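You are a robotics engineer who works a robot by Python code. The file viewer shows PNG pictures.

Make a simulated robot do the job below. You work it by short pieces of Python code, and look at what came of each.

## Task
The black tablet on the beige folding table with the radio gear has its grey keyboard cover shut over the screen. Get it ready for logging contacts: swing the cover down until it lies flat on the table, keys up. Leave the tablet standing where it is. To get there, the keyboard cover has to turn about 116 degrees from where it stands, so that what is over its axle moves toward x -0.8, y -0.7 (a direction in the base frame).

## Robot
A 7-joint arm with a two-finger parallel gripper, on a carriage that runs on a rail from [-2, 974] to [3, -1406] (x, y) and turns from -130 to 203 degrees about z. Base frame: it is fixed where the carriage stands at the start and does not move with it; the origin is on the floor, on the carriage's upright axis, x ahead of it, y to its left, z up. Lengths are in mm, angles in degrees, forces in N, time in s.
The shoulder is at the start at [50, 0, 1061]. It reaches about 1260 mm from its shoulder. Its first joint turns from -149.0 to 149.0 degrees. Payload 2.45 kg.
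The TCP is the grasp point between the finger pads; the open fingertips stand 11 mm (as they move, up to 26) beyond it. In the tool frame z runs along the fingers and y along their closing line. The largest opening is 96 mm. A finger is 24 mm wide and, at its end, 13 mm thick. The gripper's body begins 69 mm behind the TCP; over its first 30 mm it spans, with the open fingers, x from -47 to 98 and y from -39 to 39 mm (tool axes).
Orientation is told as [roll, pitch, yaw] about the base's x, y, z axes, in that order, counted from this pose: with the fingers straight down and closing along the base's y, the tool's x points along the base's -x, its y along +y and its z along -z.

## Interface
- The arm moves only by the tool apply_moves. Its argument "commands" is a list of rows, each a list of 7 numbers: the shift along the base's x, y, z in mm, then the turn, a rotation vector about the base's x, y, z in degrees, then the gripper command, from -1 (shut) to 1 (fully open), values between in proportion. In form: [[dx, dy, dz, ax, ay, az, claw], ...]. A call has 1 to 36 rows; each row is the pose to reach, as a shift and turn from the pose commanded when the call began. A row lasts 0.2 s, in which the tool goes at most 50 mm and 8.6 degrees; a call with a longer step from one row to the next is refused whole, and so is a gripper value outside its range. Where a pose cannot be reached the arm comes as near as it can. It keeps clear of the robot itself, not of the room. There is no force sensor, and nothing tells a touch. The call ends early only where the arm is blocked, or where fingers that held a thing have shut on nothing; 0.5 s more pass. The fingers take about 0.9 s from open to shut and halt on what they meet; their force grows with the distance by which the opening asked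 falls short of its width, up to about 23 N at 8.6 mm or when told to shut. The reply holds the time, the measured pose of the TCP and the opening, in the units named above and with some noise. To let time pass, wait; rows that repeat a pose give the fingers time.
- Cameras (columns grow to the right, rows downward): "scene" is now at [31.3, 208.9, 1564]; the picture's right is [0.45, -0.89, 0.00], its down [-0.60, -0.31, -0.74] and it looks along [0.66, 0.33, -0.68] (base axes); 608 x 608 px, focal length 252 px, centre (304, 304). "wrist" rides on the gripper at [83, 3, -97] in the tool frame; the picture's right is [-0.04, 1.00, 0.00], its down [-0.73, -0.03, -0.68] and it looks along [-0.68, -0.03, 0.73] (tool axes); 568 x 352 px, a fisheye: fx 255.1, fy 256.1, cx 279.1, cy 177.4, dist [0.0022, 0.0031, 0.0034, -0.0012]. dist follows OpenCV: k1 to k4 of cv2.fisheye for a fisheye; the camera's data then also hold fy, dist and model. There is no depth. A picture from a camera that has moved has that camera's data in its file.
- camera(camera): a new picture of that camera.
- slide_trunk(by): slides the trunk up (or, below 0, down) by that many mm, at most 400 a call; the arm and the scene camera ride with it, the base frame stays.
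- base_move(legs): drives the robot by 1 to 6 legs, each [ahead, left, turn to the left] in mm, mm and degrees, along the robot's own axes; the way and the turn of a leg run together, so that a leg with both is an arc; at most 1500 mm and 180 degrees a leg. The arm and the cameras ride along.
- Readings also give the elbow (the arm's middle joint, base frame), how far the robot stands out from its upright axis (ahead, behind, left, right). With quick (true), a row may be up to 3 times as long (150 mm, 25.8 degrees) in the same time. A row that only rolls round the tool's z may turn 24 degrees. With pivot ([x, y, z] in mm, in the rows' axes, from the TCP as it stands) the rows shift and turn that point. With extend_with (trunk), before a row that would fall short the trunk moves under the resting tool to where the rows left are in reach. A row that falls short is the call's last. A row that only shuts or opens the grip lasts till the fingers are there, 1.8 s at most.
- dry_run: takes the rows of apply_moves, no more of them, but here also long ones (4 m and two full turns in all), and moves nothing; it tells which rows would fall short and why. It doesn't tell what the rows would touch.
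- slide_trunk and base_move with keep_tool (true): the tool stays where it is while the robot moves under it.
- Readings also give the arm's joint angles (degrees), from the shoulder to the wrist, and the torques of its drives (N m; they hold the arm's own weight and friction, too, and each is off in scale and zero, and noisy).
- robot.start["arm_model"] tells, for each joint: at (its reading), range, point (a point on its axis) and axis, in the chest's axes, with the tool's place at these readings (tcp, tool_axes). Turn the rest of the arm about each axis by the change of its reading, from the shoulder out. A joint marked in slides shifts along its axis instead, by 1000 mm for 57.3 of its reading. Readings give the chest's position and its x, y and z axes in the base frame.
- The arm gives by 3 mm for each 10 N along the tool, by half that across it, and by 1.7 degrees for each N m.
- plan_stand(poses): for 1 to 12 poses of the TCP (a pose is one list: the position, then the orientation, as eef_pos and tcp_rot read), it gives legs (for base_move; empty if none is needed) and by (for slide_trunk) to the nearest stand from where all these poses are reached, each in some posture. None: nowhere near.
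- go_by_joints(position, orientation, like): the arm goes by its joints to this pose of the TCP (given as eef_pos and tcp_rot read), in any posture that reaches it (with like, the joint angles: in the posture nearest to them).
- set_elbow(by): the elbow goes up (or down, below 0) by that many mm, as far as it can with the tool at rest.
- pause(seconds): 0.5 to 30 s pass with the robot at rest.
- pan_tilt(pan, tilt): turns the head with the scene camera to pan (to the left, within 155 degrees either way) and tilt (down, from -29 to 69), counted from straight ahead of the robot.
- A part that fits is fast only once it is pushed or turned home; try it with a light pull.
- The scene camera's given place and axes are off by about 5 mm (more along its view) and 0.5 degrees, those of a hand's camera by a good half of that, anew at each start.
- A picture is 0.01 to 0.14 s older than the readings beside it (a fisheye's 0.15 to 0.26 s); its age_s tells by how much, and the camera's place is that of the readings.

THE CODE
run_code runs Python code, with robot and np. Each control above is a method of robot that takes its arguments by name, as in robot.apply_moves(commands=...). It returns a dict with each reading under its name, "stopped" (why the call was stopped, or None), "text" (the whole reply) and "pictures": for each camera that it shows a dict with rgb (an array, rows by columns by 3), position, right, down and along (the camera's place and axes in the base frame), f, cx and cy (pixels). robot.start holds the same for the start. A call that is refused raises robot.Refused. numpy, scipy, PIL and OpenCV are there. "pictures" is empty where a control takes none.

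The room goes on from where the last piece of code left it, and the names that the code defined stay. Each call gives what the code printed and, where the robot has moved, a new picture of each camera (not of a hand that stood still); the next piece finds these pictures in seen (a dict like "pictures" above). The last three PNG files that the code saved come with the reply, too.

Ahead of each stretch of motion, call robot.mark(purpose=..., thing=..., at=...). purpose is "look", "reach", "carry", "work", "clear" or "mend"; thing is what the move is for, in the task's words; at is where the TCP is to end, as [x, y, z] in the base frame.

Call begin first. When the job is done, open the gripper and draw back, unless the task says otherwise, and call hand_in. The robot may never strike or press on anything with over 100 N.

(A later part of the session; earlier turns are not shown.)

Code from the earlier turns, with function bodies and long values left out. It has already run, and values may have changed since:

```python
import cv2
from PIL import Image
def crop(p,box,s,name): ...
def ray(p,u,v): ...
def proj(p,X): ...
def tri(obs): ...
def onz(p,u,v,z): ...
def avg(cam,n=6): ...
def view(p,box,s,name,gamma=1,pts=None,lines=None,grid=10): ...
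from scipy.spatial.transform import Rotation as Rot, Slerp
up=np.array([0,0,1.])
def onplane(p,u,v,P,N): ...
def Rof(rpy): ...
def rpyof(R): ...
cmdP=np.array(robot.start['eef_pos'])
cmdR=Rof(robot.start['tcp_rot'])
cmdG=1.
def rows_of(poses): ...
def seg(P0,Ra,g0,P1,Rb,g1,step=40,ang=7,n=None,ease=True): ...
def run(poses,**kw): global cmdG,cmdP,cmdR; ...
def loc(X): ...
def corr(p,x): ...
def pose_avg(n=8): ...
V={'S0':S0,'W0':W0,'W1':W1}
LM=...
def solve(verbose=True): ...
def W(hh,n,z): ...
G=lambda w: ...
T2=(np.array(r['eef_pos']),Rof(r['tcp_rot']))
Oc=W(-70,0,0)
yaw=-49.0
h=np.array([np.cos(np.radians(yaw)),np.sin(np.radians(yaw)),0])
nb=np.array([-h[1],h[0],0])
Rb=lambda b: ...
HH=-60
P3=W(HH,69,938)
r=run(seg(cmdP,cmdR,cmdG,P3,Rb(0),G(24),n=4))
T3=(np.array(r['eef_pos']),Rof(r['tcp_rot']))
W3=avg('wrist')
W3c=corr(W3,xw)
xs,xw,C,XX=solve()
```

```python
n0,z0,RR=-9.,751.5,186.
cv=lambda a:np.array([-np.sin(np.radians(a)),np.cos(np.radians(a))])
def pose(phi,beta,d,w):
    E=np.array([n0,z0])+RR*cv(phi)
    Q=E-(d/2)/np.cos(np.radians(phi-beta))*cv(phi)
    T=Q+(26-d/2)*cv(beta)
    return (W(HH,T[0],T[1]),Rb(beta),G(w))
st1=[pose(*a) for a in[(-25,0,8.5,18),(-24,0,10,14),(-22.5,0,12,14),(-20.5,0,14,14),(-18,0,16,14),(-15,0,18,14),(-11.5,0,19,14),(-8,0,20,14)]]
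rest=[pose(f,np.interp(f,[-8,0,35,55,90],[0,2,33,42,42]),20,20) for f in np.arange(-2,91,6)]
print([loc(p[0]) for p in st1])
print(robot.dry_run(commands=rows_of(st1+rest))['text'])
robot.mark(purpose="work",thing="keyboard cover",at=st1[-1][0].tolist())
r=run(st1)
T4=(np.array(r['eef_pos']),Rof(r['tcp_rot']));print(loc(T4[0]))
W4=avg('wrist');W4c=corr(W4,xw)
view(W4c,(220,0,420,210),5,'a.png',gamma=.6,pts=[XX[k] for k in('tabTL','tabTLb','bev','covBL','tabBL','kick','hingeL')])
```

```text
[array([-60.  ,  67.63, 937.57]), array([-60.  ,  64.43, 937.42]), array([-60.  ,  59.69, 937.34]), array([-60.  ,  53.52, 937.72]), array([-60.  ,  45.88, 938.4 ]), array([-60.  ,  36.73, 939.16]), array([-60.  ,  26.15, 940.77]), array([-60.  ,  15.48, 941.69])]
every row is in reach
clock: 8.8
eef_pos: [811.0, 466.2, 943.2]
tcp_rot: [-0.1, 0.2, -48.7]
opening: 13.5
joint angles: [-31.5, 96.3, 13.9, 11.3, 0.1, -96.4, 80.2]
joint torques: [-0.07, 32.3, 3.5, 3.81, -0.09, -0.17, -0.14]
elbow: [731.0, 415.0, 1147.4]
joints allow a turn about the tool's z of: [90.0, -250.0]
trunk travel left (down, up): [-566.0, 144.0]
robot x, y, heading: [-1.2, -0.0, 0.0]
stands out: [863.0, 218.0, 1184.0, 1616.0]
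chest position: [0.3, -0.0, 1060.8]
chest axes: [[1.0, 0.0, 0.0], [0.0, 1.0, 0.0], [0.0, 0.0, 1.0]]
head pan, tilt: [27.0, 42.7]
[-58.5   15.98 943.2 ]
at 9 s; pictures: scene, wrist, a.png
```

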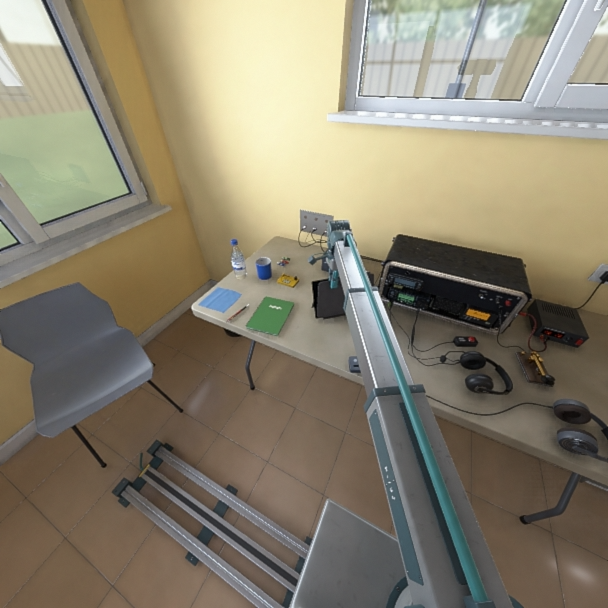

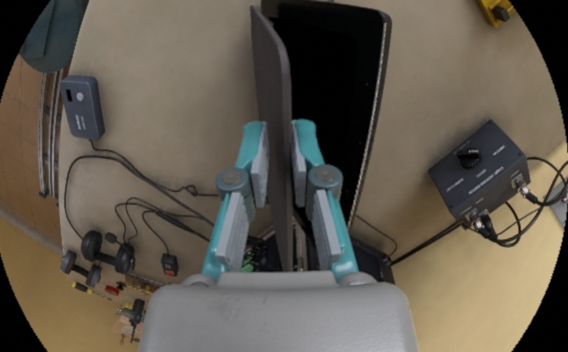

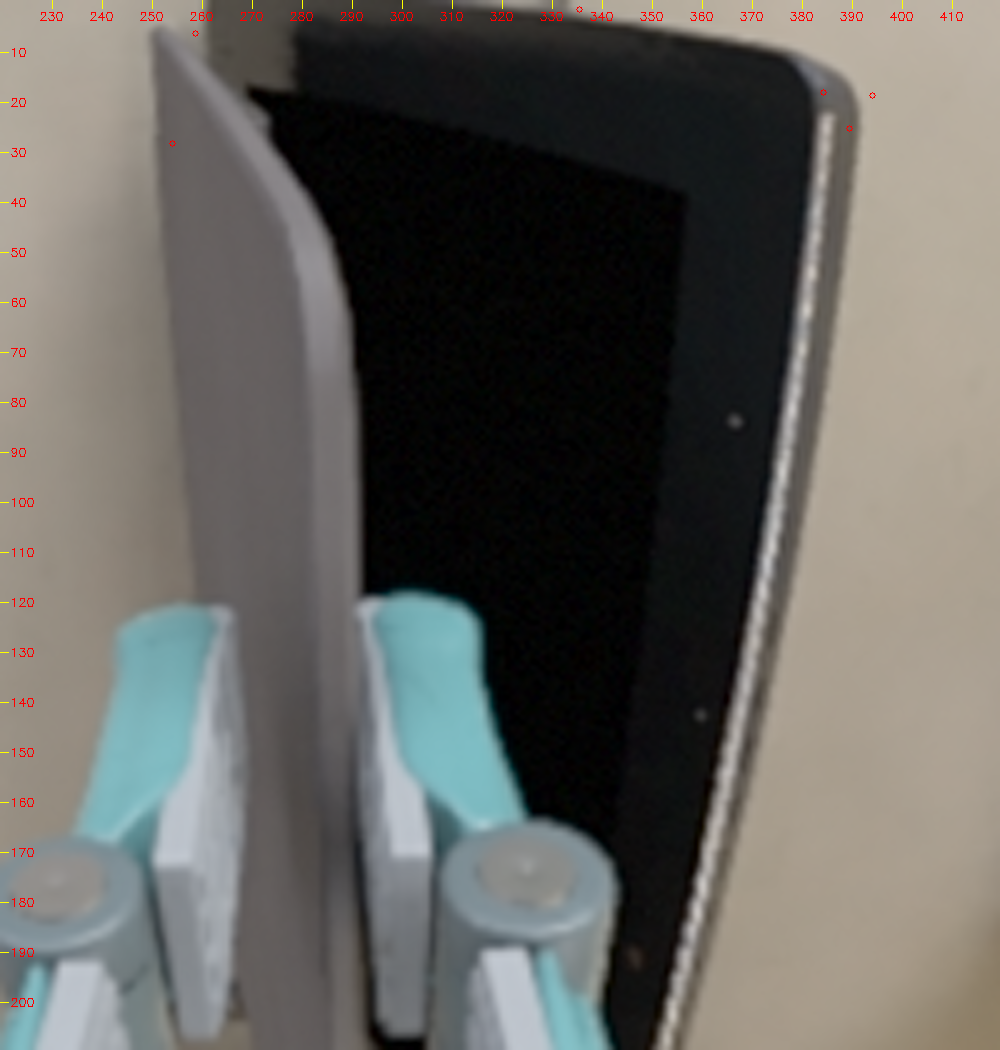

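```python
st2=[pose(f,np.interp(f,[-8,0,30,55],[0,2,28,41]),21,14) for f in [-5,-1,3.5,8.5,13.5,18.5,23.5,28.5,33.5,38.5,43.5,48,52,55]]
robot.mark(purpose="work",thing="keyboard cover",at=st2[-1][0].tolist())
r=run(st2)
T5=(np.array(r['eef_pos']),Rof(r['tcp_rot']));print(loc(T5[0]),loc(cmdP))
W5=avg('wrist');W5c=corr(W5,xw);S5=avg('scene')
def coverlines(phi):
    e=np.array([n0,z0])+RR*cv(phi)
    return [[W(-122,n0,z0),W(-118,*e),W(128,*e),W(132,n0,z0),W(-122,n0,z0)]]
view(W5c,(200,0,480,230),4,'a.png',gamma=.6,pts=[XX[k] for k in('tabTL','tabTLb','bev','tabBL','kick','hingeL')],lines=coverlines(55))
view(corr(S5,xs),(290,250,410,380),8,'b.png',gamma=.6,pts=[XX[k] for k in('tabTL','tabBL','kick')],lines=coverlines(55))
view(W5c,(235,20,335,220),6,'c.png',gamma=.7)
```

```text
clock: 12.1
eef_pos: [677.2, 349.4, 862.7]
tcp_rot: [41.1, -0.2, -48.8]
opening: 13.5
joint angles: [-26.3, 86.6, 4.7, 2.2, 13.3, -47.2, 69.4]
joint torques: [0.42, 22.19, -2.23, -0.24, 0.42, 1.13, -0.29]
elbow: [479.4, 212.5, 1032.4]
joints allow a turn about the tool's z of: [100.0, -240.0]
trunk travel left (down, up): [-566.0, 144.0]
robot x, y, heading: [-1.2, -0.0, 0.0]
stands out: [708.0, 218.0, 1184.0, 1616.0]
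chest position: [0.4, -0.0, 1060.8]
chest axes: [[1.0, 0.0, -0.0001], [0.0, 1.0, 0.0], [0.0001, 0.0, 1.0]]
head pan, tilt: [27.0, 42.7]
[ -58.13 -161.63  862.7 ] [ -60.   -162.67  863.68]
at 12 s; pictures: scene, wrist, a.png, b.png, c.png
```

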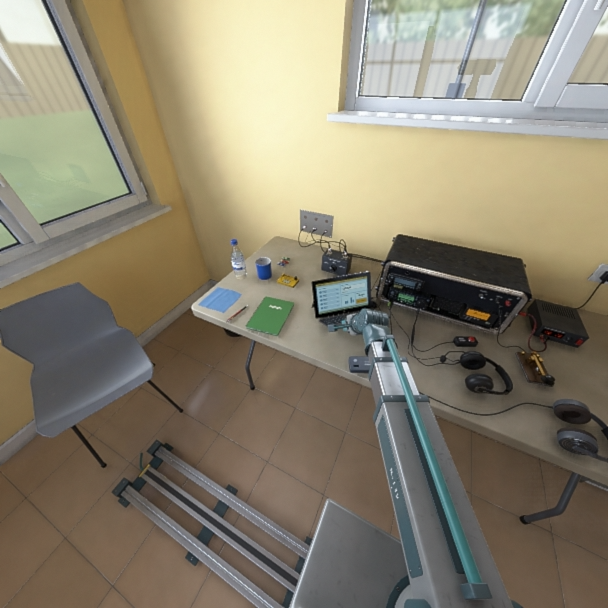

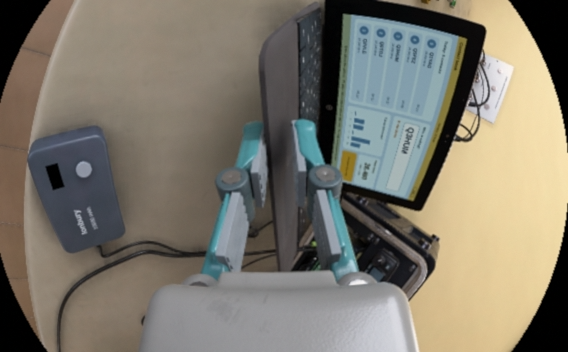

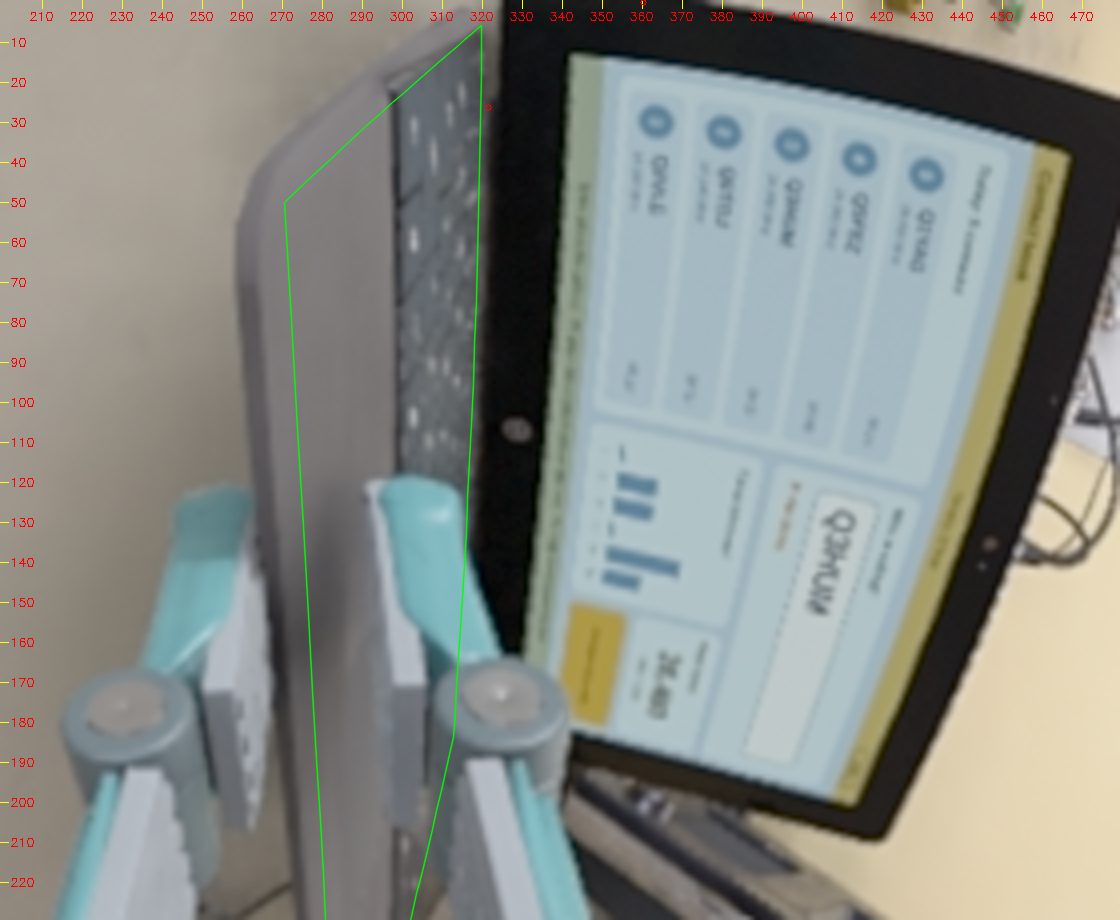

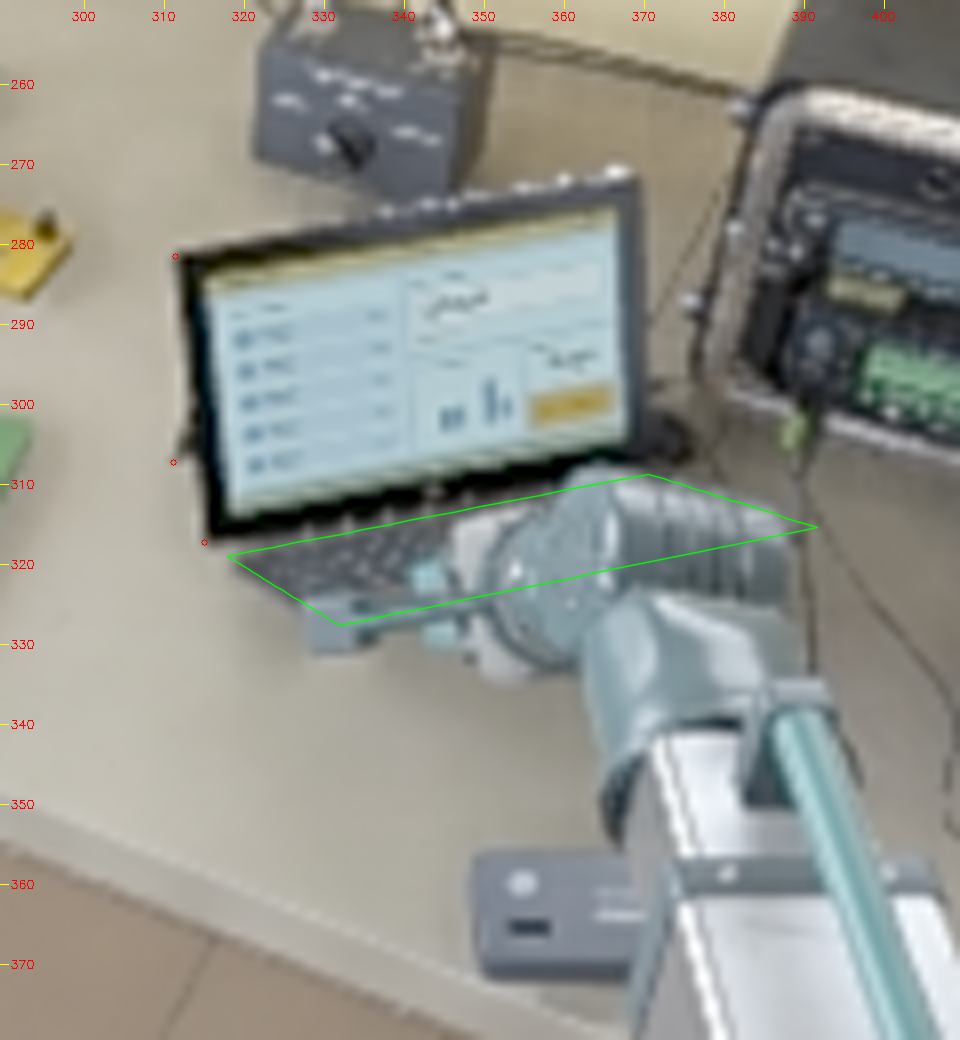

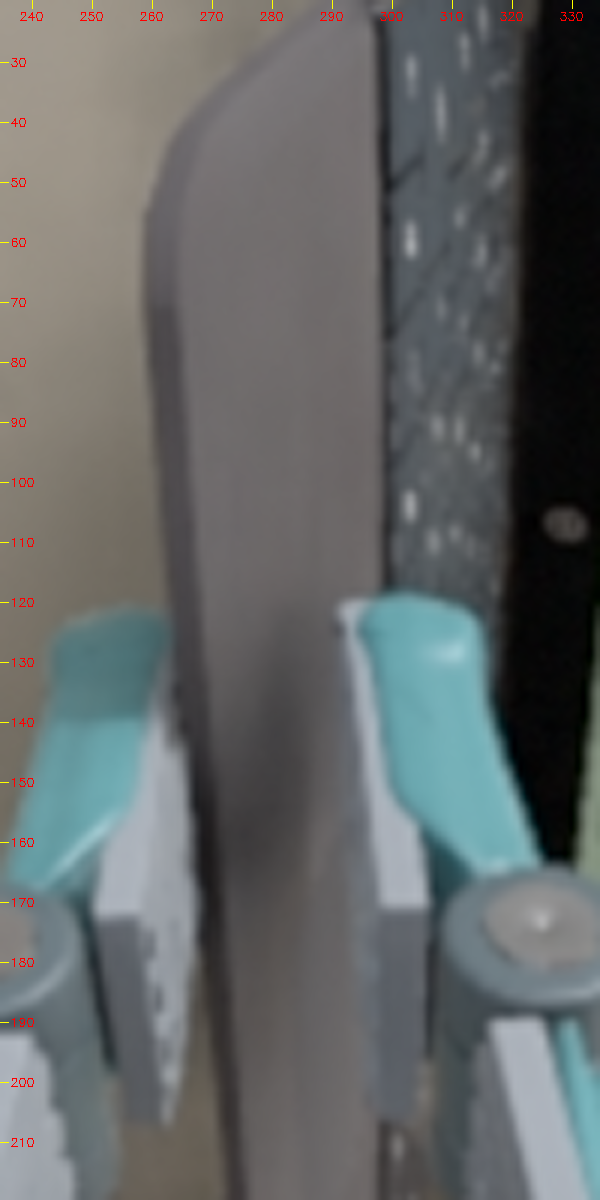

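```python
view(W5c,(240,105,300,185),13,'a.png',gamma=.8,grid=5)
view(W5c,(15,110,215,290),5,'b.png',gamma=.7)
view(W5c,(310,0,520,220),5,'c.png',gamma=.7)
for q in[(264,134),(264,139),(264,144)]:
    X=onplane(W5c,*q,T5[0]+T5[1][:,0]*12,T5[1][:,0]);l=loc(X);print(T5[1].T@(X-T5[0]),l,np.hypot(l[1]-n0,l[2]-z0))
for cam,q in[(C['W3'],(278.5,48.5)),(W4c,(283,53)),(W5c,(264,48))]:
    X=onplane(cam,*q,W(-114.6,0,0),h);l=loc(X);print(l,np.hypot(l[1]-n0,l[2]-z0))
```

```text
[12.   -9.37 15.54] [ -70.08 -158.52  844.79] 176.23397606726186
[12.   -9.12 10.77] [ -70.08 -161.46  848.54] 180.72275163688218
[12.   -8.88  6.28] [ -70.08 -164.23  852.09] 184.97144917854425
[-114.6    69.66  916.67] 182.94110423434927
[-114.6    19.01  926.52] 177.25163160859677
[-114.6  -152.31  841.81] 169.39506251039842
at 12 s; pictures: a.png, b.png, c.png
```

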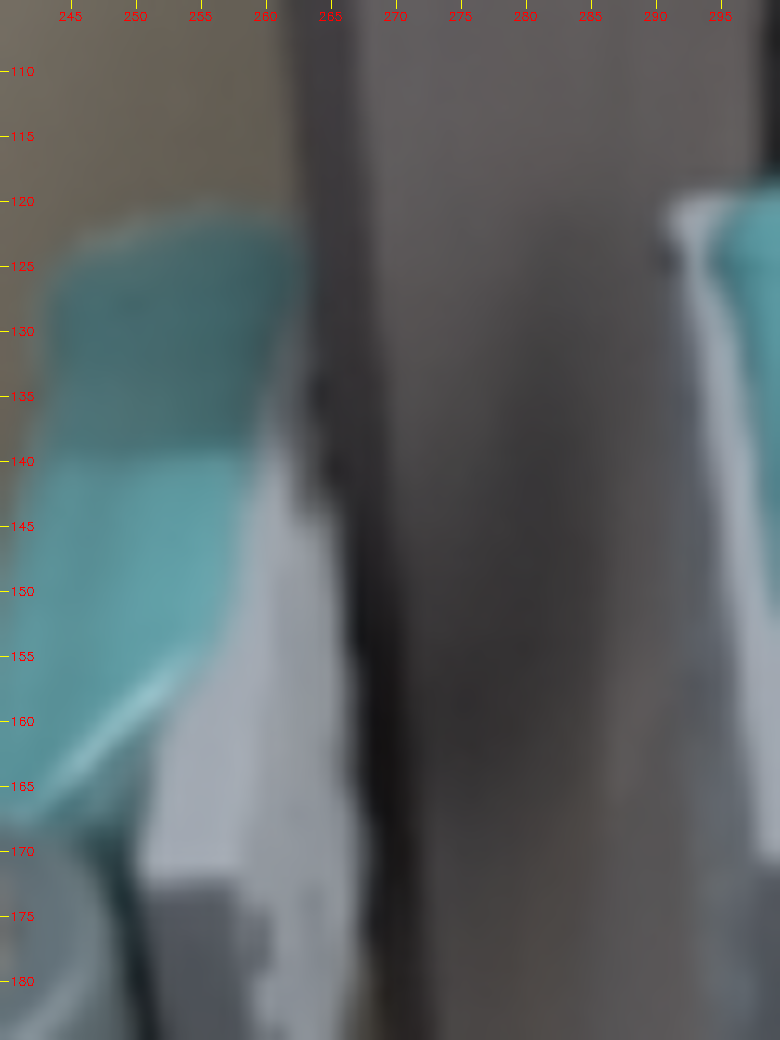

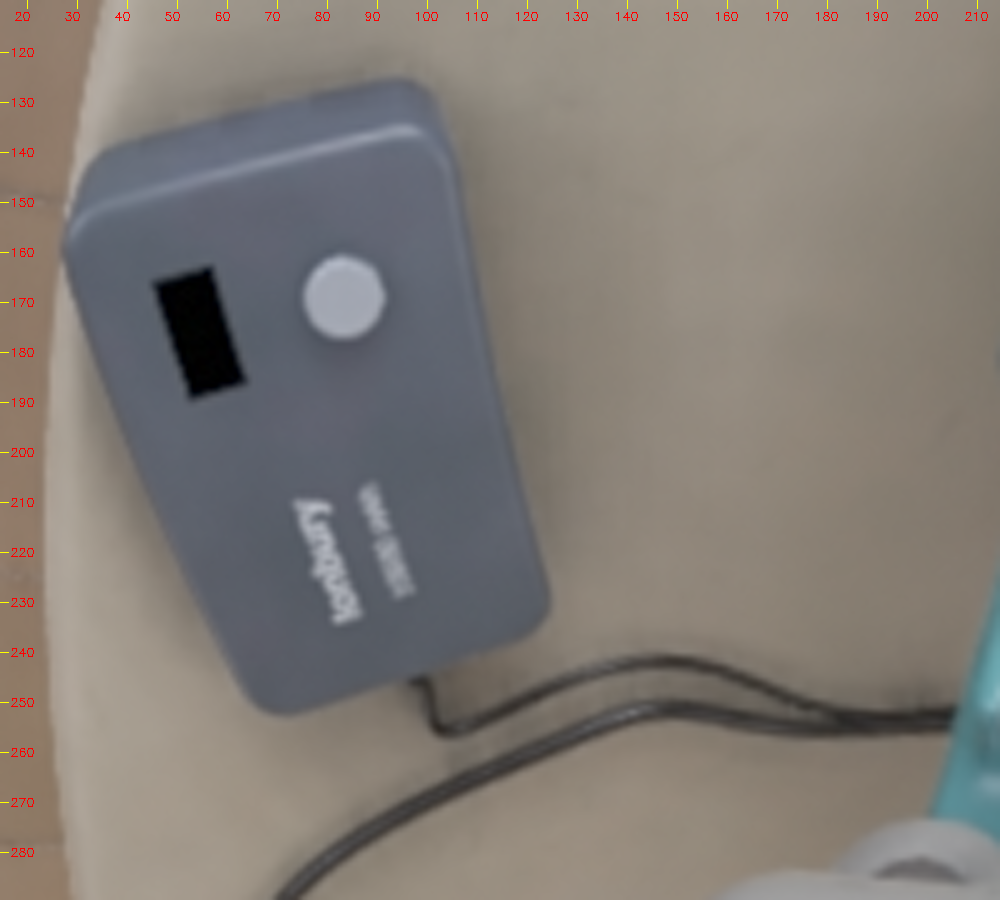

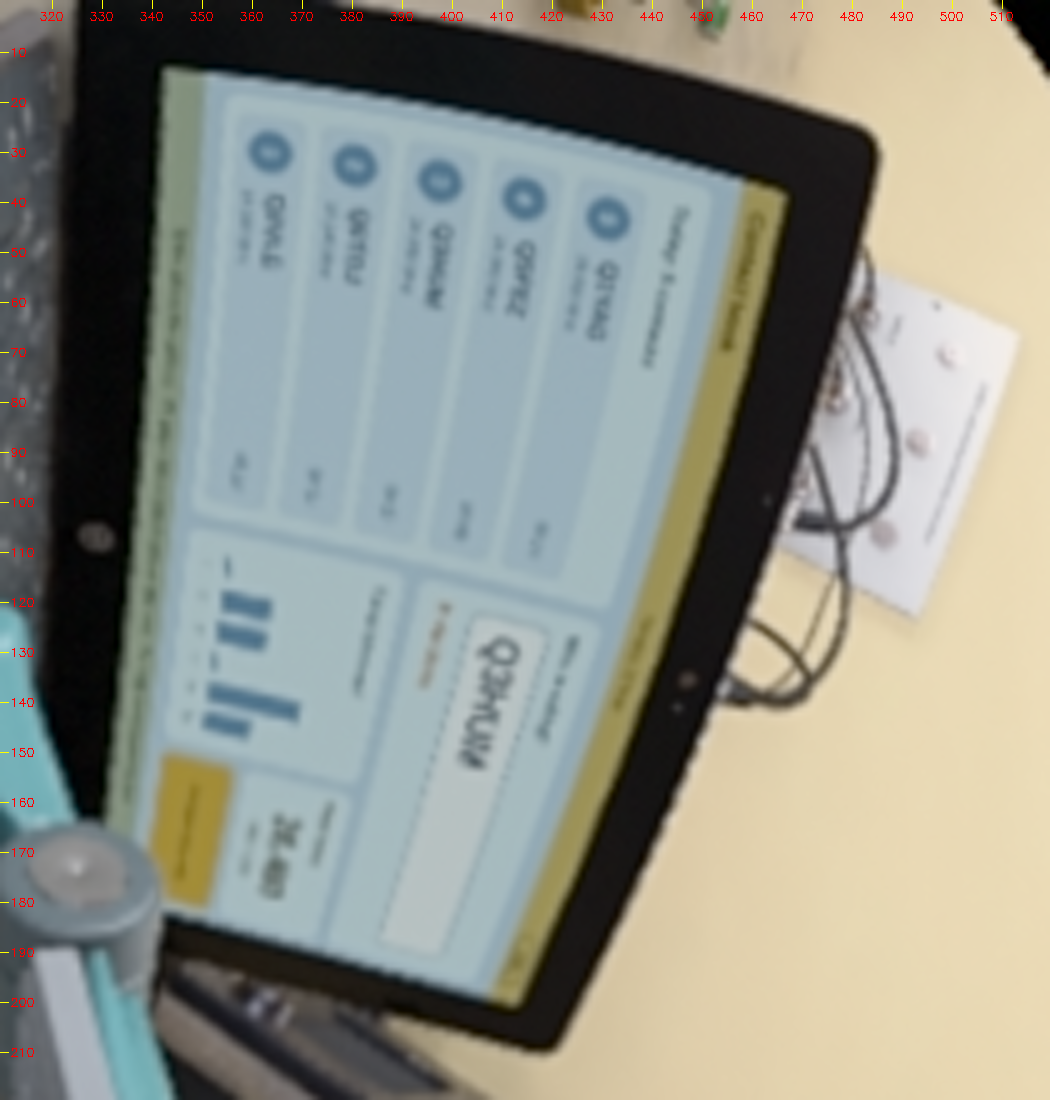

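```python
V['W5']=W5;V['S5']=S5
for k,q in dict(pb_btn=(83.3,169),pb_disp=(54.5,176.2),pb_txt=(80,222.5),w1=(499.3,70.7),w2=(493.3,88),w3=(486,106.5)).items():LM[k]['W5']=q
LM['bend']={'W5':(103,255.5),'W3':(76.5,151.8),'W2':(85.5,145.7),'W1':(108,174.7),'S0':(384,365.7)}
LM['scrBL']={'W5':(342,12.5),'S5':(318,314)}
LM['scrTL']={'W5':(467.7,38),'S5':(315,284)}
LM['scrTR']={'W5':(413.3,201),'S5':(366.5,275.2)}
LM['ic1']={'W5':(431.2,43.3),'S5':(320,291.8)}
LM['ic5']={'W5':(363.5,29.7),'S5':(321.6,307.5)}
LM['btn']={'W5':(347.5,165.8),'S5':(360.8,300.2)}
xs,xw,C,XX=solve()
zt=XX['pb_disp'][2]
for cam,top,bot in[('W3',[(67,96),(78.3,135)],[(75.3,92),(84.2,134)]),('W5',[(45,146.5),(90,135.3)],[(45,136),(90,125.3)]),('W2',[(80.5,92),(88,131)],[(87,88),(94,128)])]:
    a,b=[onz(C[cam],*q,zt-1) for q in top];Nn=np.cross(b-a,up)
    print(cam,loc(a),loc(b),[loc(onplane(C[cam],*q,a,Nn)) for q in bot])
for cam,q in[(C['W3'],(278.5,48.5)),(C['W5'],(264,48))]:
    X=onplane(cam,*q,XX['covTL'],h);l=loc(X);print(l,np.hypot(l[1]-n0,l[2]-z0))
```

```text
43.822451283149306 [ 0.63  3.41  3.52 -0.13  0.34  0.78 -0.43 -1.38 -2.99  0.07 -0.35  0.06]
pb_btn [ -56.51 -260.28  765.3 ] [0.82 1.06 1.53] [[-0.1, 0.2], [0.1, 0.0], [0.0, 0.1], [0.0, -0.1], [-0.1, 0.2], [-0.0, -0.1]]
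pb_disp [ -62.79 -282.15  764.44] [0.81 1.13 1.64] [[0.0, 0.1], [0.2, 0.1], [-0.0, 0.0], [0.1, -0.0], [-0.1, -0.1], [0.0, 0.0]]
pb_txt [ -17.09 -287.72  764.26] [0.88 1.28 1.61] [[0.1, 0.0], [0.0, -0.0], [0.2, 0.0], [-0.1, -0.2], [-0.1, 0.1], [0.0, -0.0]]
ydisp [-203.    289.2   758.67] [2.14 1.26 2.7 ] [[0.4, -0.2], [0.1, 0.0], [-0.0, -0.1]]
yknob [-154.35  286.07  772.3 ] [1.76 1.22 2.15] [[0.2, -0.1], [-0.1, 0.1], [-0.2, -0.4], [0.2, 0.2]]
nbFR [-199.62  122.24  755.64] [1.37 0.92 2.27] [[0.6, 0.2], [0.0, 0.2], [-0.0, -0.1]]
nbFL [-327.16  199.9   759.33] [3.57 1.27 3.73] [[0.0, -0.2], [-0.0, -0.1]]
cloth [-439.51  259.24  748.1 ] [4.31 1.67 4.85] [[0.0, -0.2], [-0.0, -0.1]]
pen [-412.33  170.17  745.83] [3.58 1.26 4.55] [[-0.1, 1.0], [0.0, 0.2]]
plug [182.18 -56.65 810.94] [1.71 2.2  1.92] [[-0.2, 0.0], [-0.1, -0.4], [0.1, 0.2]]
w1 [  3.67 682.24 911.85] [6.69 3.06 2.85] [[0.1, 0.1], [0.1, -0.0], [0.0, 0.1]]
w2 [ 55.2  638.11 911.23] [6.29 2.52 2.71] [[-0.3, 0.2], [0.0, 0.2], [-0.1, -0.0]]
w3 [108.36 595.95 910.48] [5.71 2.1  2.49] [[-0.1, 0.1], [0.2, 0.3], [-0.1, -0.1], [-0.1, -0.1]]
swtxt [ 26.21 333.95 806.26] [3.7  1.31 3.  ] [[0.4, -0.3], [-0.0, -0.0], [-0.1, -0.2], [0.1, 0.1]]
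swtxt2 [ 94.63 277.34 804.42] [3.81 1.37 2.99] [[0.0, -0.2], [-0.0, -0.1], [0.1, -0.0], [-0.1, 0.0]]
tabTL [-130.76   75.13  899.51] [0.92 0.82 2.69] [[0.2, 0.0], [0.3, 0.1], [-0.4, -0.1]]
covTL [-115.23   69.95  915.9 ] [0.95 0.97 2.58] [[-0.3, -0.0], [0.1, 0.4], [-0.4, 0.3], [0.0, -0.2]]
tabBL [-133.05    3.22  753.75] [1.24 1.41 4.08] [[-0.3, -0.2], [-0.4, -0.2], [0.2, 0.1], [0.1, 0.1]]
hingeL [-100.96  -10.41  755.63] [1.21 1.86 4.58] [[0.3, 0.4], [-0.2, 0.6], [0.0, -0.1], [0.2, -0.3]]
kick [-129.36   78.22  745.25] [1.13 0.85 2.54] [[-0.2, -0.3], [-0.2, -0.3], [-0.1, 0.3], [0.2, -0.0]]
covTR [129.47  67.9  923.16] [6.81 3.91 5.45] [[0.0, -1.4], [-0.1, -0.8]]
covBL [-126.38   -2.55  771.59] [1.2  1.54 4.19] [[-0.2, -0.3], [-0.1, -0.2], [0.1, -0.5], [0.2, 0.4]]
tabTLb [-131.16   80.89  899.77] [0.95 0.79 2.68] [[-0.5, -0.1], [0.4, 0.1], [-0.0, -0.0]]
swscrew [ 10.29 348.01 754.45] [6.36 1.63 6.03] [[-0.5, -0.6], [0.1, 0.3], [0.2, 0.0]]
swscrew2 [  6.49 341.12 839.67] [3.62 1.25 2.71] [[0.1, 0.1], [-0.2, -0.1], [0.1, 0.1]]
swcorner [  5.37 350.22 751.44] [3.   1.31 2.83] [[0.1, -0.1], [-0.1, 0.0], [0.1, 0.6], [0.0, 0.0], [-0.1, 0.0]]
wscrew [132.06 579.75 819.94] [7.51 2.25 3.76] [[0.0, 0.1], [-0.1, -0.1], [-0.1, -0.2], [-0.1, 0.0]]
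wscrew2 [134.09 580.61 888.66] [6.97 2.18 2.97] [[0.1, 0.1], [-0.2, 0.1], [-0.1, 0.0], [0.0, -0.1]]
loop [ 140.3  -135.85  752.67] [1.21 2.11 1.89] [[0.3, -0.0], [-0.2, -0.1], [-0.5, 0.2], [-0.1, 0.2]]
bev [-127.81   76.01  905.81] [0.81 0.69 1.83] [[-0.0, 0.0], [-0.2, -0.1], [0.2, 0.1]]
bend [  46.33 -299.67  745.41] [1.02 1.55 1.68] [[0.1, 0.5], [-0.1, -0.4], [0.1, -0.1], [0.2, -0.2], [-0.1, 0.1]]
scrBL [-114.82   13.09  763.71] [9.28 6.24 8.23] [[-0.0, -0.1], [0.3, -0.4]]
scrTL [-115.25   71.04  888.03] [4.   2.88 1.37] [[0.0, -0.0], [0.2, -0.1]]
scrTR [123.27  69.11 889.23] [4.94 1.29 1.44] [[0.0, -0.0], [0.1, 0.1]]
ic1 [-98.52  53.9  853.79] [4.83 3.04 2.02] [[0.0, 0.0], [-0.2, 0.1]]
ic5 [-97.83  25.46 784.92] [7.82 4.65 5.62] [[0.0, 0.1], [-0.3, 0.2]]
btn [ 89.09  20.32 790.28] [6.36 1.23 3.14] [[-0.0, 0.0], [-0.0, -0.0]]
[(array([0.02, 0.37]), array([-4.07, -3.39])), (array([-0.22, -0.54]), array([-4.02, -3.36])), (array([-0.05, -0.36]), array([-0.52, -4.12])), (array([0.  , 0.07]), array([-0.67, -2.73]))]
W3 [ -63.14 -237.5   763.44] [   4.22 -251.51  763.44] [array([ -59.64, -238.23,  743.51]), array([  11.91, -253.11,  749.25])]
W5 [ -84.83 -276.96  763.44] [ -75.64 -244.73  763.44] [array([ -85.33, -278.7 ,  743.92]), array([ -75.32, -243.62,  744.03])]
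W2 [ -64.39 -236.26  763.44] [   6.25 -255.77  763.44] [array([ -62.74, -236.72,  745.53]), array([  11.93, -257.34,  745.25])]
[-115.23   69.93  916.36] 182.78455824431845
[-115.23 -155.44  845.67] 174.10515707290895
at 12 s; pictures: none, as the robot has not moved
```

```python
def poseF(F,beta,w):
    b=np.radians(beta);T=np.array(F)+w/2*np.array([np.cos(b),np.sin(b)])+26*cv(beta)
    return (W(HH,T[0],T[1]),Rb(beta),G(w))
st3=[poseF(np.array([n0,z0])+rr*cv(a),41,w) for a,rr,w in[(60.5,166.5,18),(64,166,22),(68,165.5,26),(72,165,30),(76,164.5,34),(79.5,164,34),(82.5,163.5,34),(85,163.2,34),(87,163,34)]]
print([loc(p[0]) for p in st3]);d=robot.dry_run(commands=rows_of(st3));print(d['text'])
if 'every row' in d['text']:
    robot.mark(purpose="work",thing="keyboard cover",at=st3[-1][0].tolist())
    r=run(st3)
T6=(np.array(r['eef_pos']),Rof(r['tcp_rot']));print(loc(T6[0]),loc(cmdP))
W6=avg('wrist');W6c=corr(W6,xw);S6=avg('scene')
view(W6c,(100,0,400,280),4,'a.png',gamma=.7)
view(corr(S6,xs),(290,250,410,380),8,'b.png',gamma=.6,pts=[XX[k] for k in('tabTL','tabBL','kick')],lines=coverlines(82))
```

```text
[array([ -60.  , -164.18,  859.02]), array([ -60.  , -166.96,  851.11]), array([ -60.  , -169.7 ,  841.65]), array([ -60.  , -171.66,  831.95]), array([ -60.  , -172.84,  822.07]), array([ -60.  , -174.48,  812.16]), array([ -60.  , -175.33,  803.62]), array([ -60.  , -175.81,  796.5 ]), array([ -60.  , -176.  ,  790.81])]
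every row is in reach
clock: 14.2
eef_pos: [665.5, 339.9, 791.5]
tcp_rot: [40.9, -0.1, -48.8]
opening: 34.9
joint angles: [-25.9, 79.4, 4.5, 2.1, 15.4, -40.5, 66.5]
joint torques: [0.03, 23.08, -3.07, 0.53, 0.47, 1.73, -0.16]
elbow: [470.5, 204.5, 971.9]
joints allow a turn about the tool's z of: [100.0, -240.0]
trunk travel left (down, up): [-566.0, 144.0]
robot x, y, heading: [-1.2, -0.0, 0.0]
stands out: [702.0, 218.0, 1184.0, 1616.0]
chest position: [0.2, -0.1, 1060.8]
chest axes: [[1.0, 0.0, 0.0001], [0.0, 1.0, 0.0001], [-0.0001, -0.0001, 1.0]]
head pan, tilt: [27.0, 42.7]
[ -58.63 -176.69  791.5 ] [ -60.   -176.    790.81]
at 14 s; pictures: scene, wrist, a.png, b.png
```

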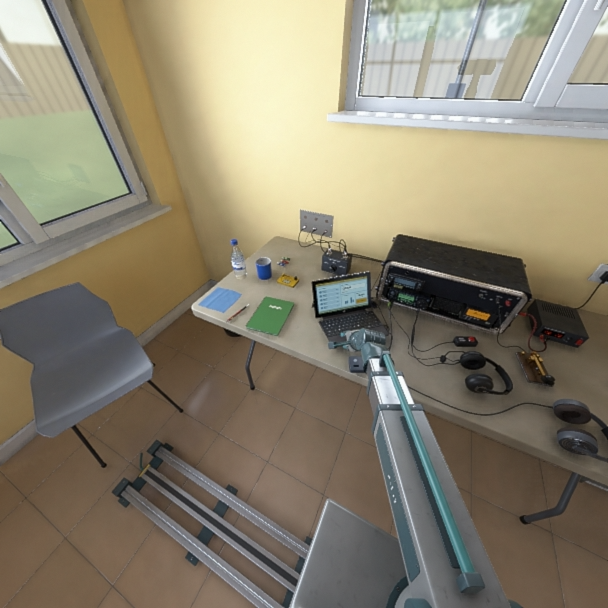

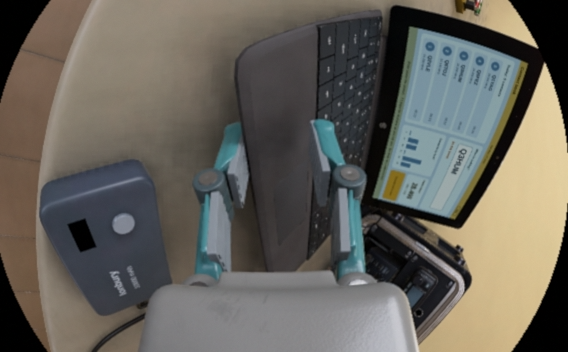

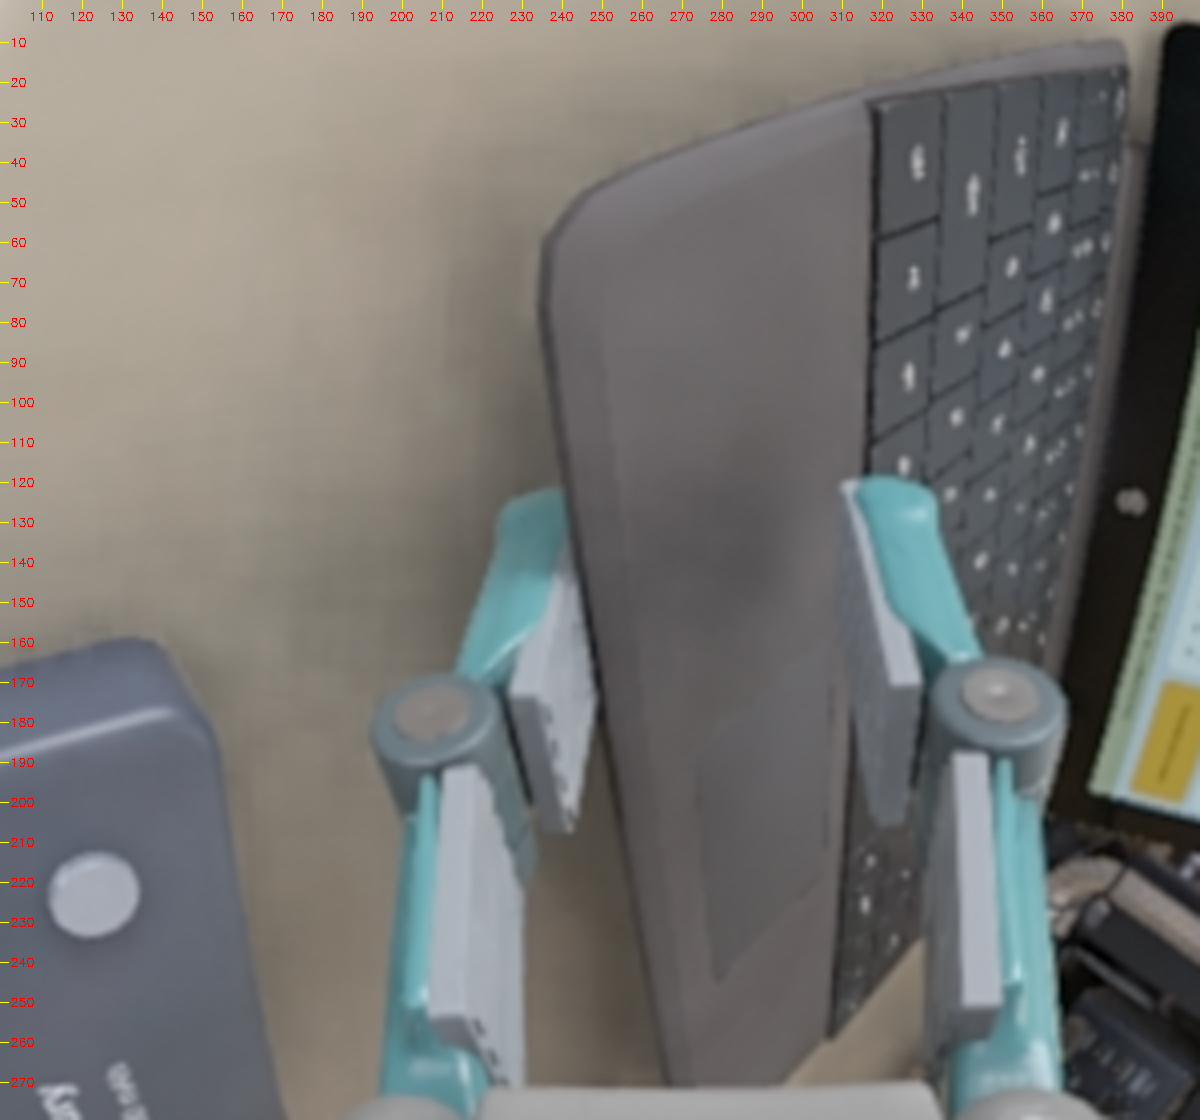

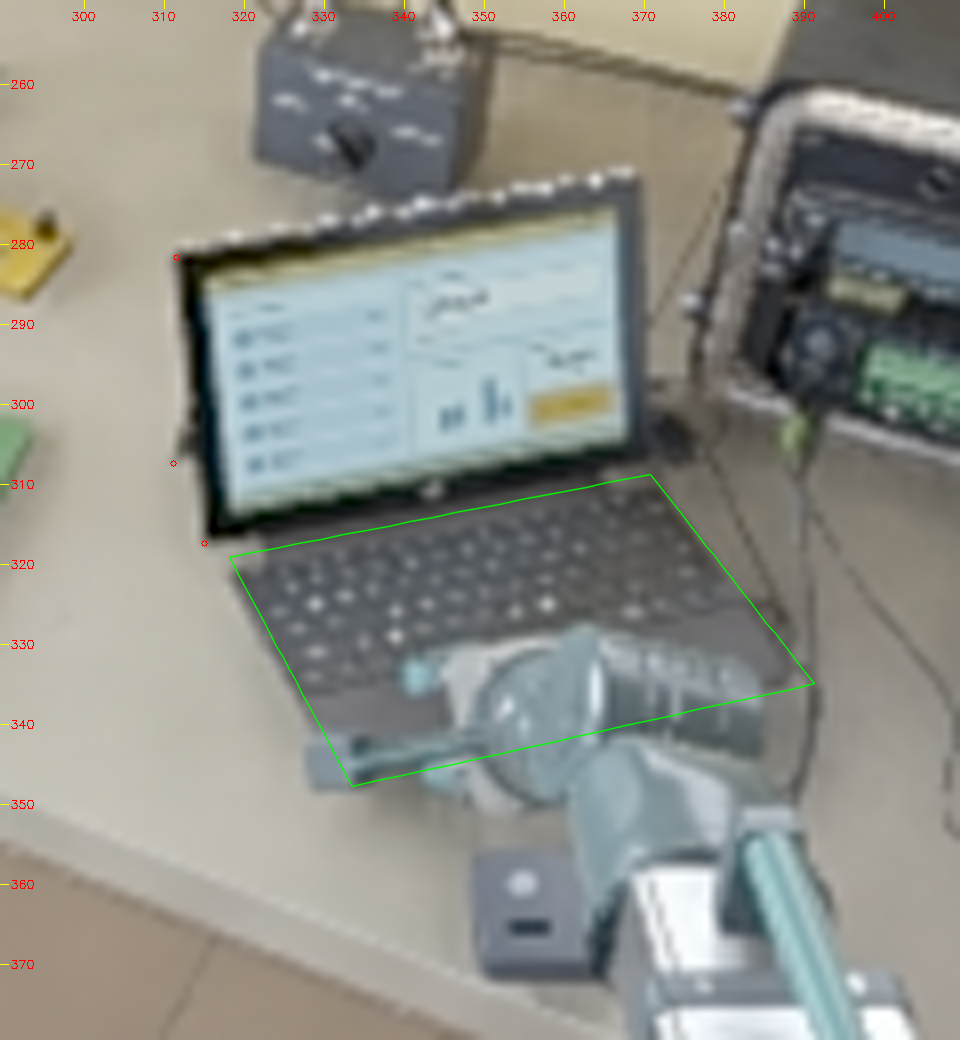

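```python
for q in[(238,110),(242.5,140),(248.5,172)]:
    print(loc(onplane(W6c,*q,T6[0]-T6[1][:,1]*18.2,T6[1][:,1])))
st4=[poseF((n,z),b,34) for n,z,b in[(-173,757.5,38.5),(-174.5,755,35),(-176.5,753.5,31),(-178.5,752.5,27),(-180.5,752,24),(-183,751.5,22),(-185.5,751.5,21),(-188.5,751.5,20),(-192,752,20),(-195,754,20)]]
d=robot.dry_run(commands=rows_of(st4));print(d['text'])
if 'every row' in d['text']:
    robot.mark(purpose="work",thing="keyboard cover",at=st4[-1][0].tolist())
    r=run(st4)
T7=(np.array(r['eef_pos']),Rof(r['tcp_rot']));print(loc(T7[0]),loc(cmdP))
W7=avg('wrist');W7c=corr(W7,xw);S7=avg('scene')
view(W7c,(100,0,460,280),3.5,'a.png',gamma=.7)
```

```text
[ -91.22 -186.39  774.71]
[ -74.33 -186.38  774.8 ]
[ -50.96 -184.75  773.05]
every row is in reach
clock: 16.8
eef_pos: [657.4, 332.8, 782.9]
tcp_rot: [20.0, -0.1, -48.8]
opening: 33.7
joint angles: [-27.4, 83.2, 5.9, 3.5, 5.1, -63.8, 74.7]
joint torques: [0.19, 22.61, -4.43, -2.19, -0.08, 0.32, -0.15]
elbow: [511.2, 238.7, 999.3]
joints allow a turn about the tool's z of: [90.0, -240.0]
trunk travel left (down, up): [-566.0, 144.0]
robot x, y, heading: [-1.2, -0.0, 0.0]
stands out: [692.0, 219.0, 1184.0, 1616.0]
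chest position: [0.3, -0.0, 1060.8]
chest axes: [[1.0, 0.0, 0.0], [0.0, 1.0, 0.0], [0.0, 0.0, 1.0]]
head pan, tilt: [27.0, 42.7]
[ -58.59 -187.46  782.9 ] [ -60.   -187.92  784.25]
at 17 s; pictures: scene, wrist, a.png
```

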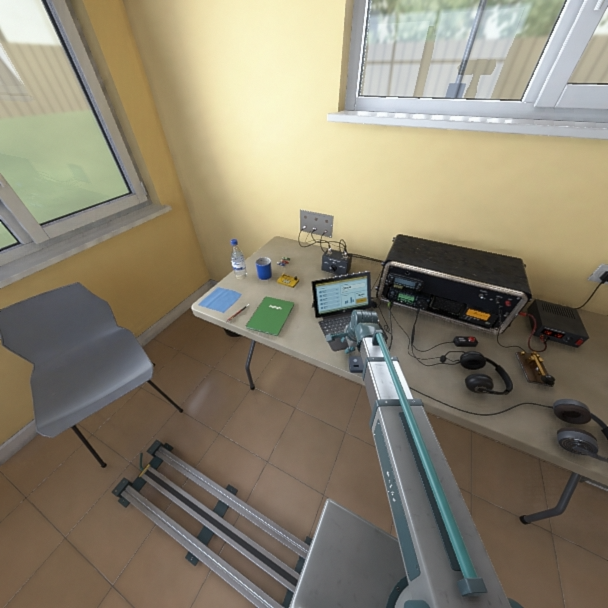

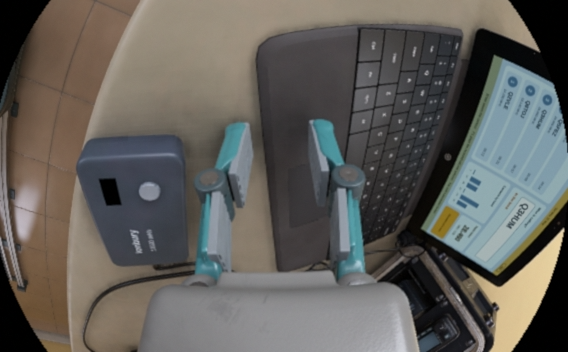

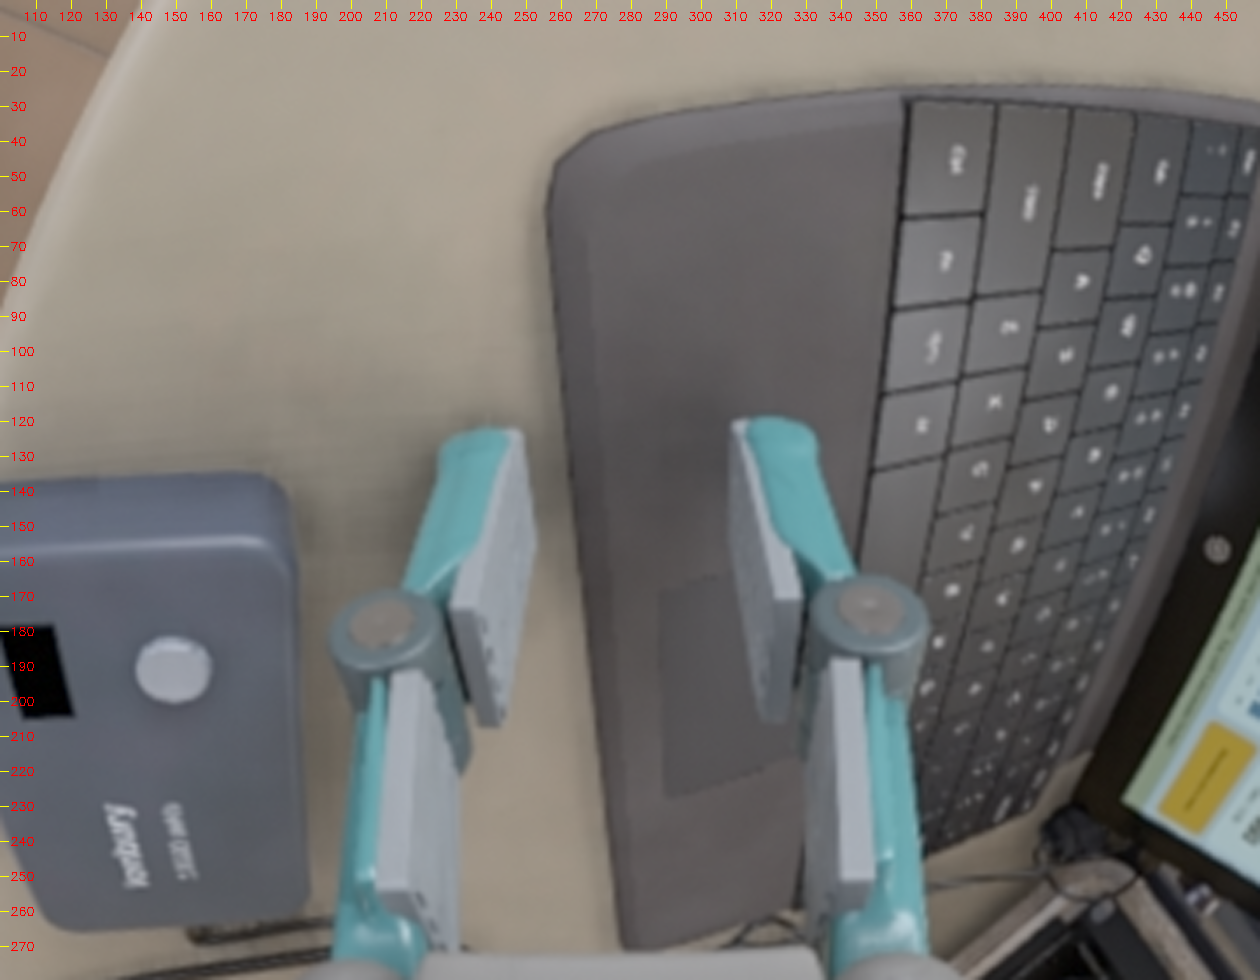

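```python
for z in(749,):
    print([loc(onz(W7c,*q,z)) for q in[(358.5,27.5),(424,32),(455,36),(327,259),(397,232),(263,41),(256,60),(262,140),(276,260)]])
# top-down rectified view
hs=np.arange(-160,170,.4);ns=np.arange(40,-230,-.4)
HHg,NNg=np.meshgrid(hs,ns);P=W(0,0,749)+HHg[...,None]*h+NNg[...,None]*nb
uv=proj(W7c,P.reshape(-1,3)).reshape(*HHg.shape,2).astype(np.float32)
Image.fromarray(cv2.remap(W7['rgb'],uv[...,0],uv[...,1],cv2.INTER_CUBIC)).save('a.png')
```

```text
[array([-121.94, -126.22,  749.  ]), array([-121.48,  -67.15,  749.  ]), array([-121.47,  -26.29,  749.  ]), array([ 133.3 , -123.67,  749.  ]), array([143.59,  -7.83, 749.  ]), array([-117.53, -184.02,  749.  ]), array([-107.84, -188.46,  749.  ]), array([ -57.38, -189.23,  749.  ]), array([  91.21, -187.97,  749.  ])]
at 17 s; pictures: a.png
```

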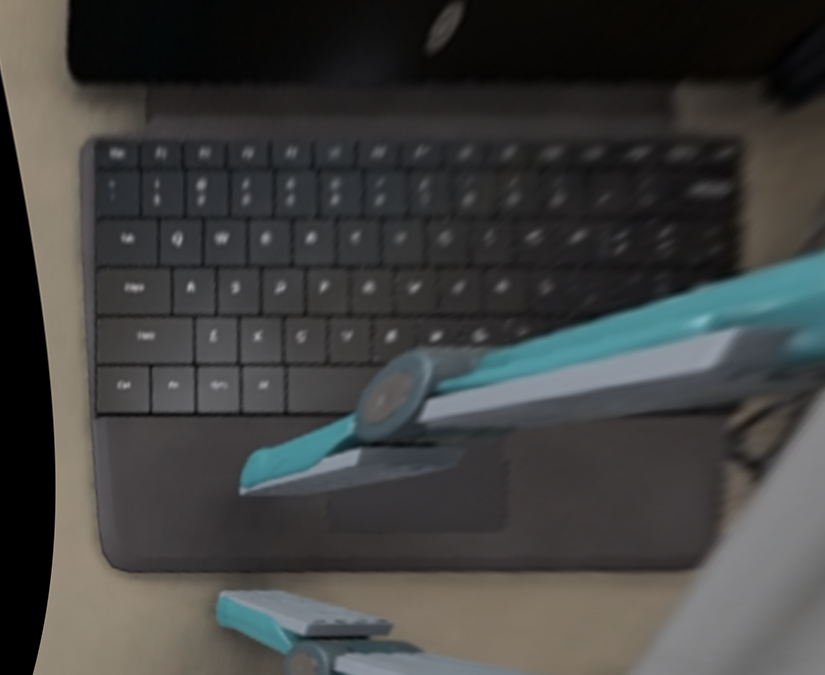

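```python
P8=W(-60,-250,960)
ps=seg(cmdP,cmdR,cmdG,P8,cmdR,cmdG,n=6)
ps=[(p,R_,g) for (p,R_,_),g in zip(ps,[cmdG,cmdG,G(50),G(70),1,1])]
robot.mark(purpose="clear",thing="keyboard cover",at=P8.tolist())
r=run(ps)
W8=avg('wrist');W8c=corr(W8,xw);S8=avg('scene')
rect=[[W(-122,-126,749),W(-121.5,-16,749),W(136,-16,749),W(133,-124,749),W(-122,-126,749)],[W(-108,-188.5,749),W(110,-188,749)]]
view(W8c,(230,40,480,280),4,'a.png',gamma=.7,lines=rect,pts=[XX[k] for k in('tabTL','tabBL','kick','pb_btn')])
view(corr(S8,xs),(290,250,410,380),7,'b.png',gamma=.6,pts=[XX[k] for k in('tabTL','tabBL','kick','pb_btn')])
```

```text
clock: 18.6
eef_pos: [610.2, 293.0, 959.4]
tcp_rot: [20.0, -0.2, -48.8]
opening: 95.6
joint angles: [-25.9, 100.3, 4.3, 2.0, 5.1, -80.9, 74.8]
joint torques: [-0.06, 21.08, 6.74, 5.53, 0.0, 0.35, -0.13]
elbow: [467.1, 203.7, 1145.2]
joints allow a turn about the tool's z of: [90.0, -240.0]
trunk travel left (down, up): [-566.0, 144.0]
robot x, y, heading: [-1.2, -0.0, 0.0]
stands out: [664.0, 219.0, 1184.0, 1616.0]
chest position: [0.3, -0.0, 1060.8]
chest axes: [[1.0, 0.0, 0.0], [0.0, 1.0, 0.0], [0.0, 0.0, 1.0]]
head pan, tilt: [27.0, 42.7]
at 19 s; pictures: scene, wrist, a.png, b.png
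```

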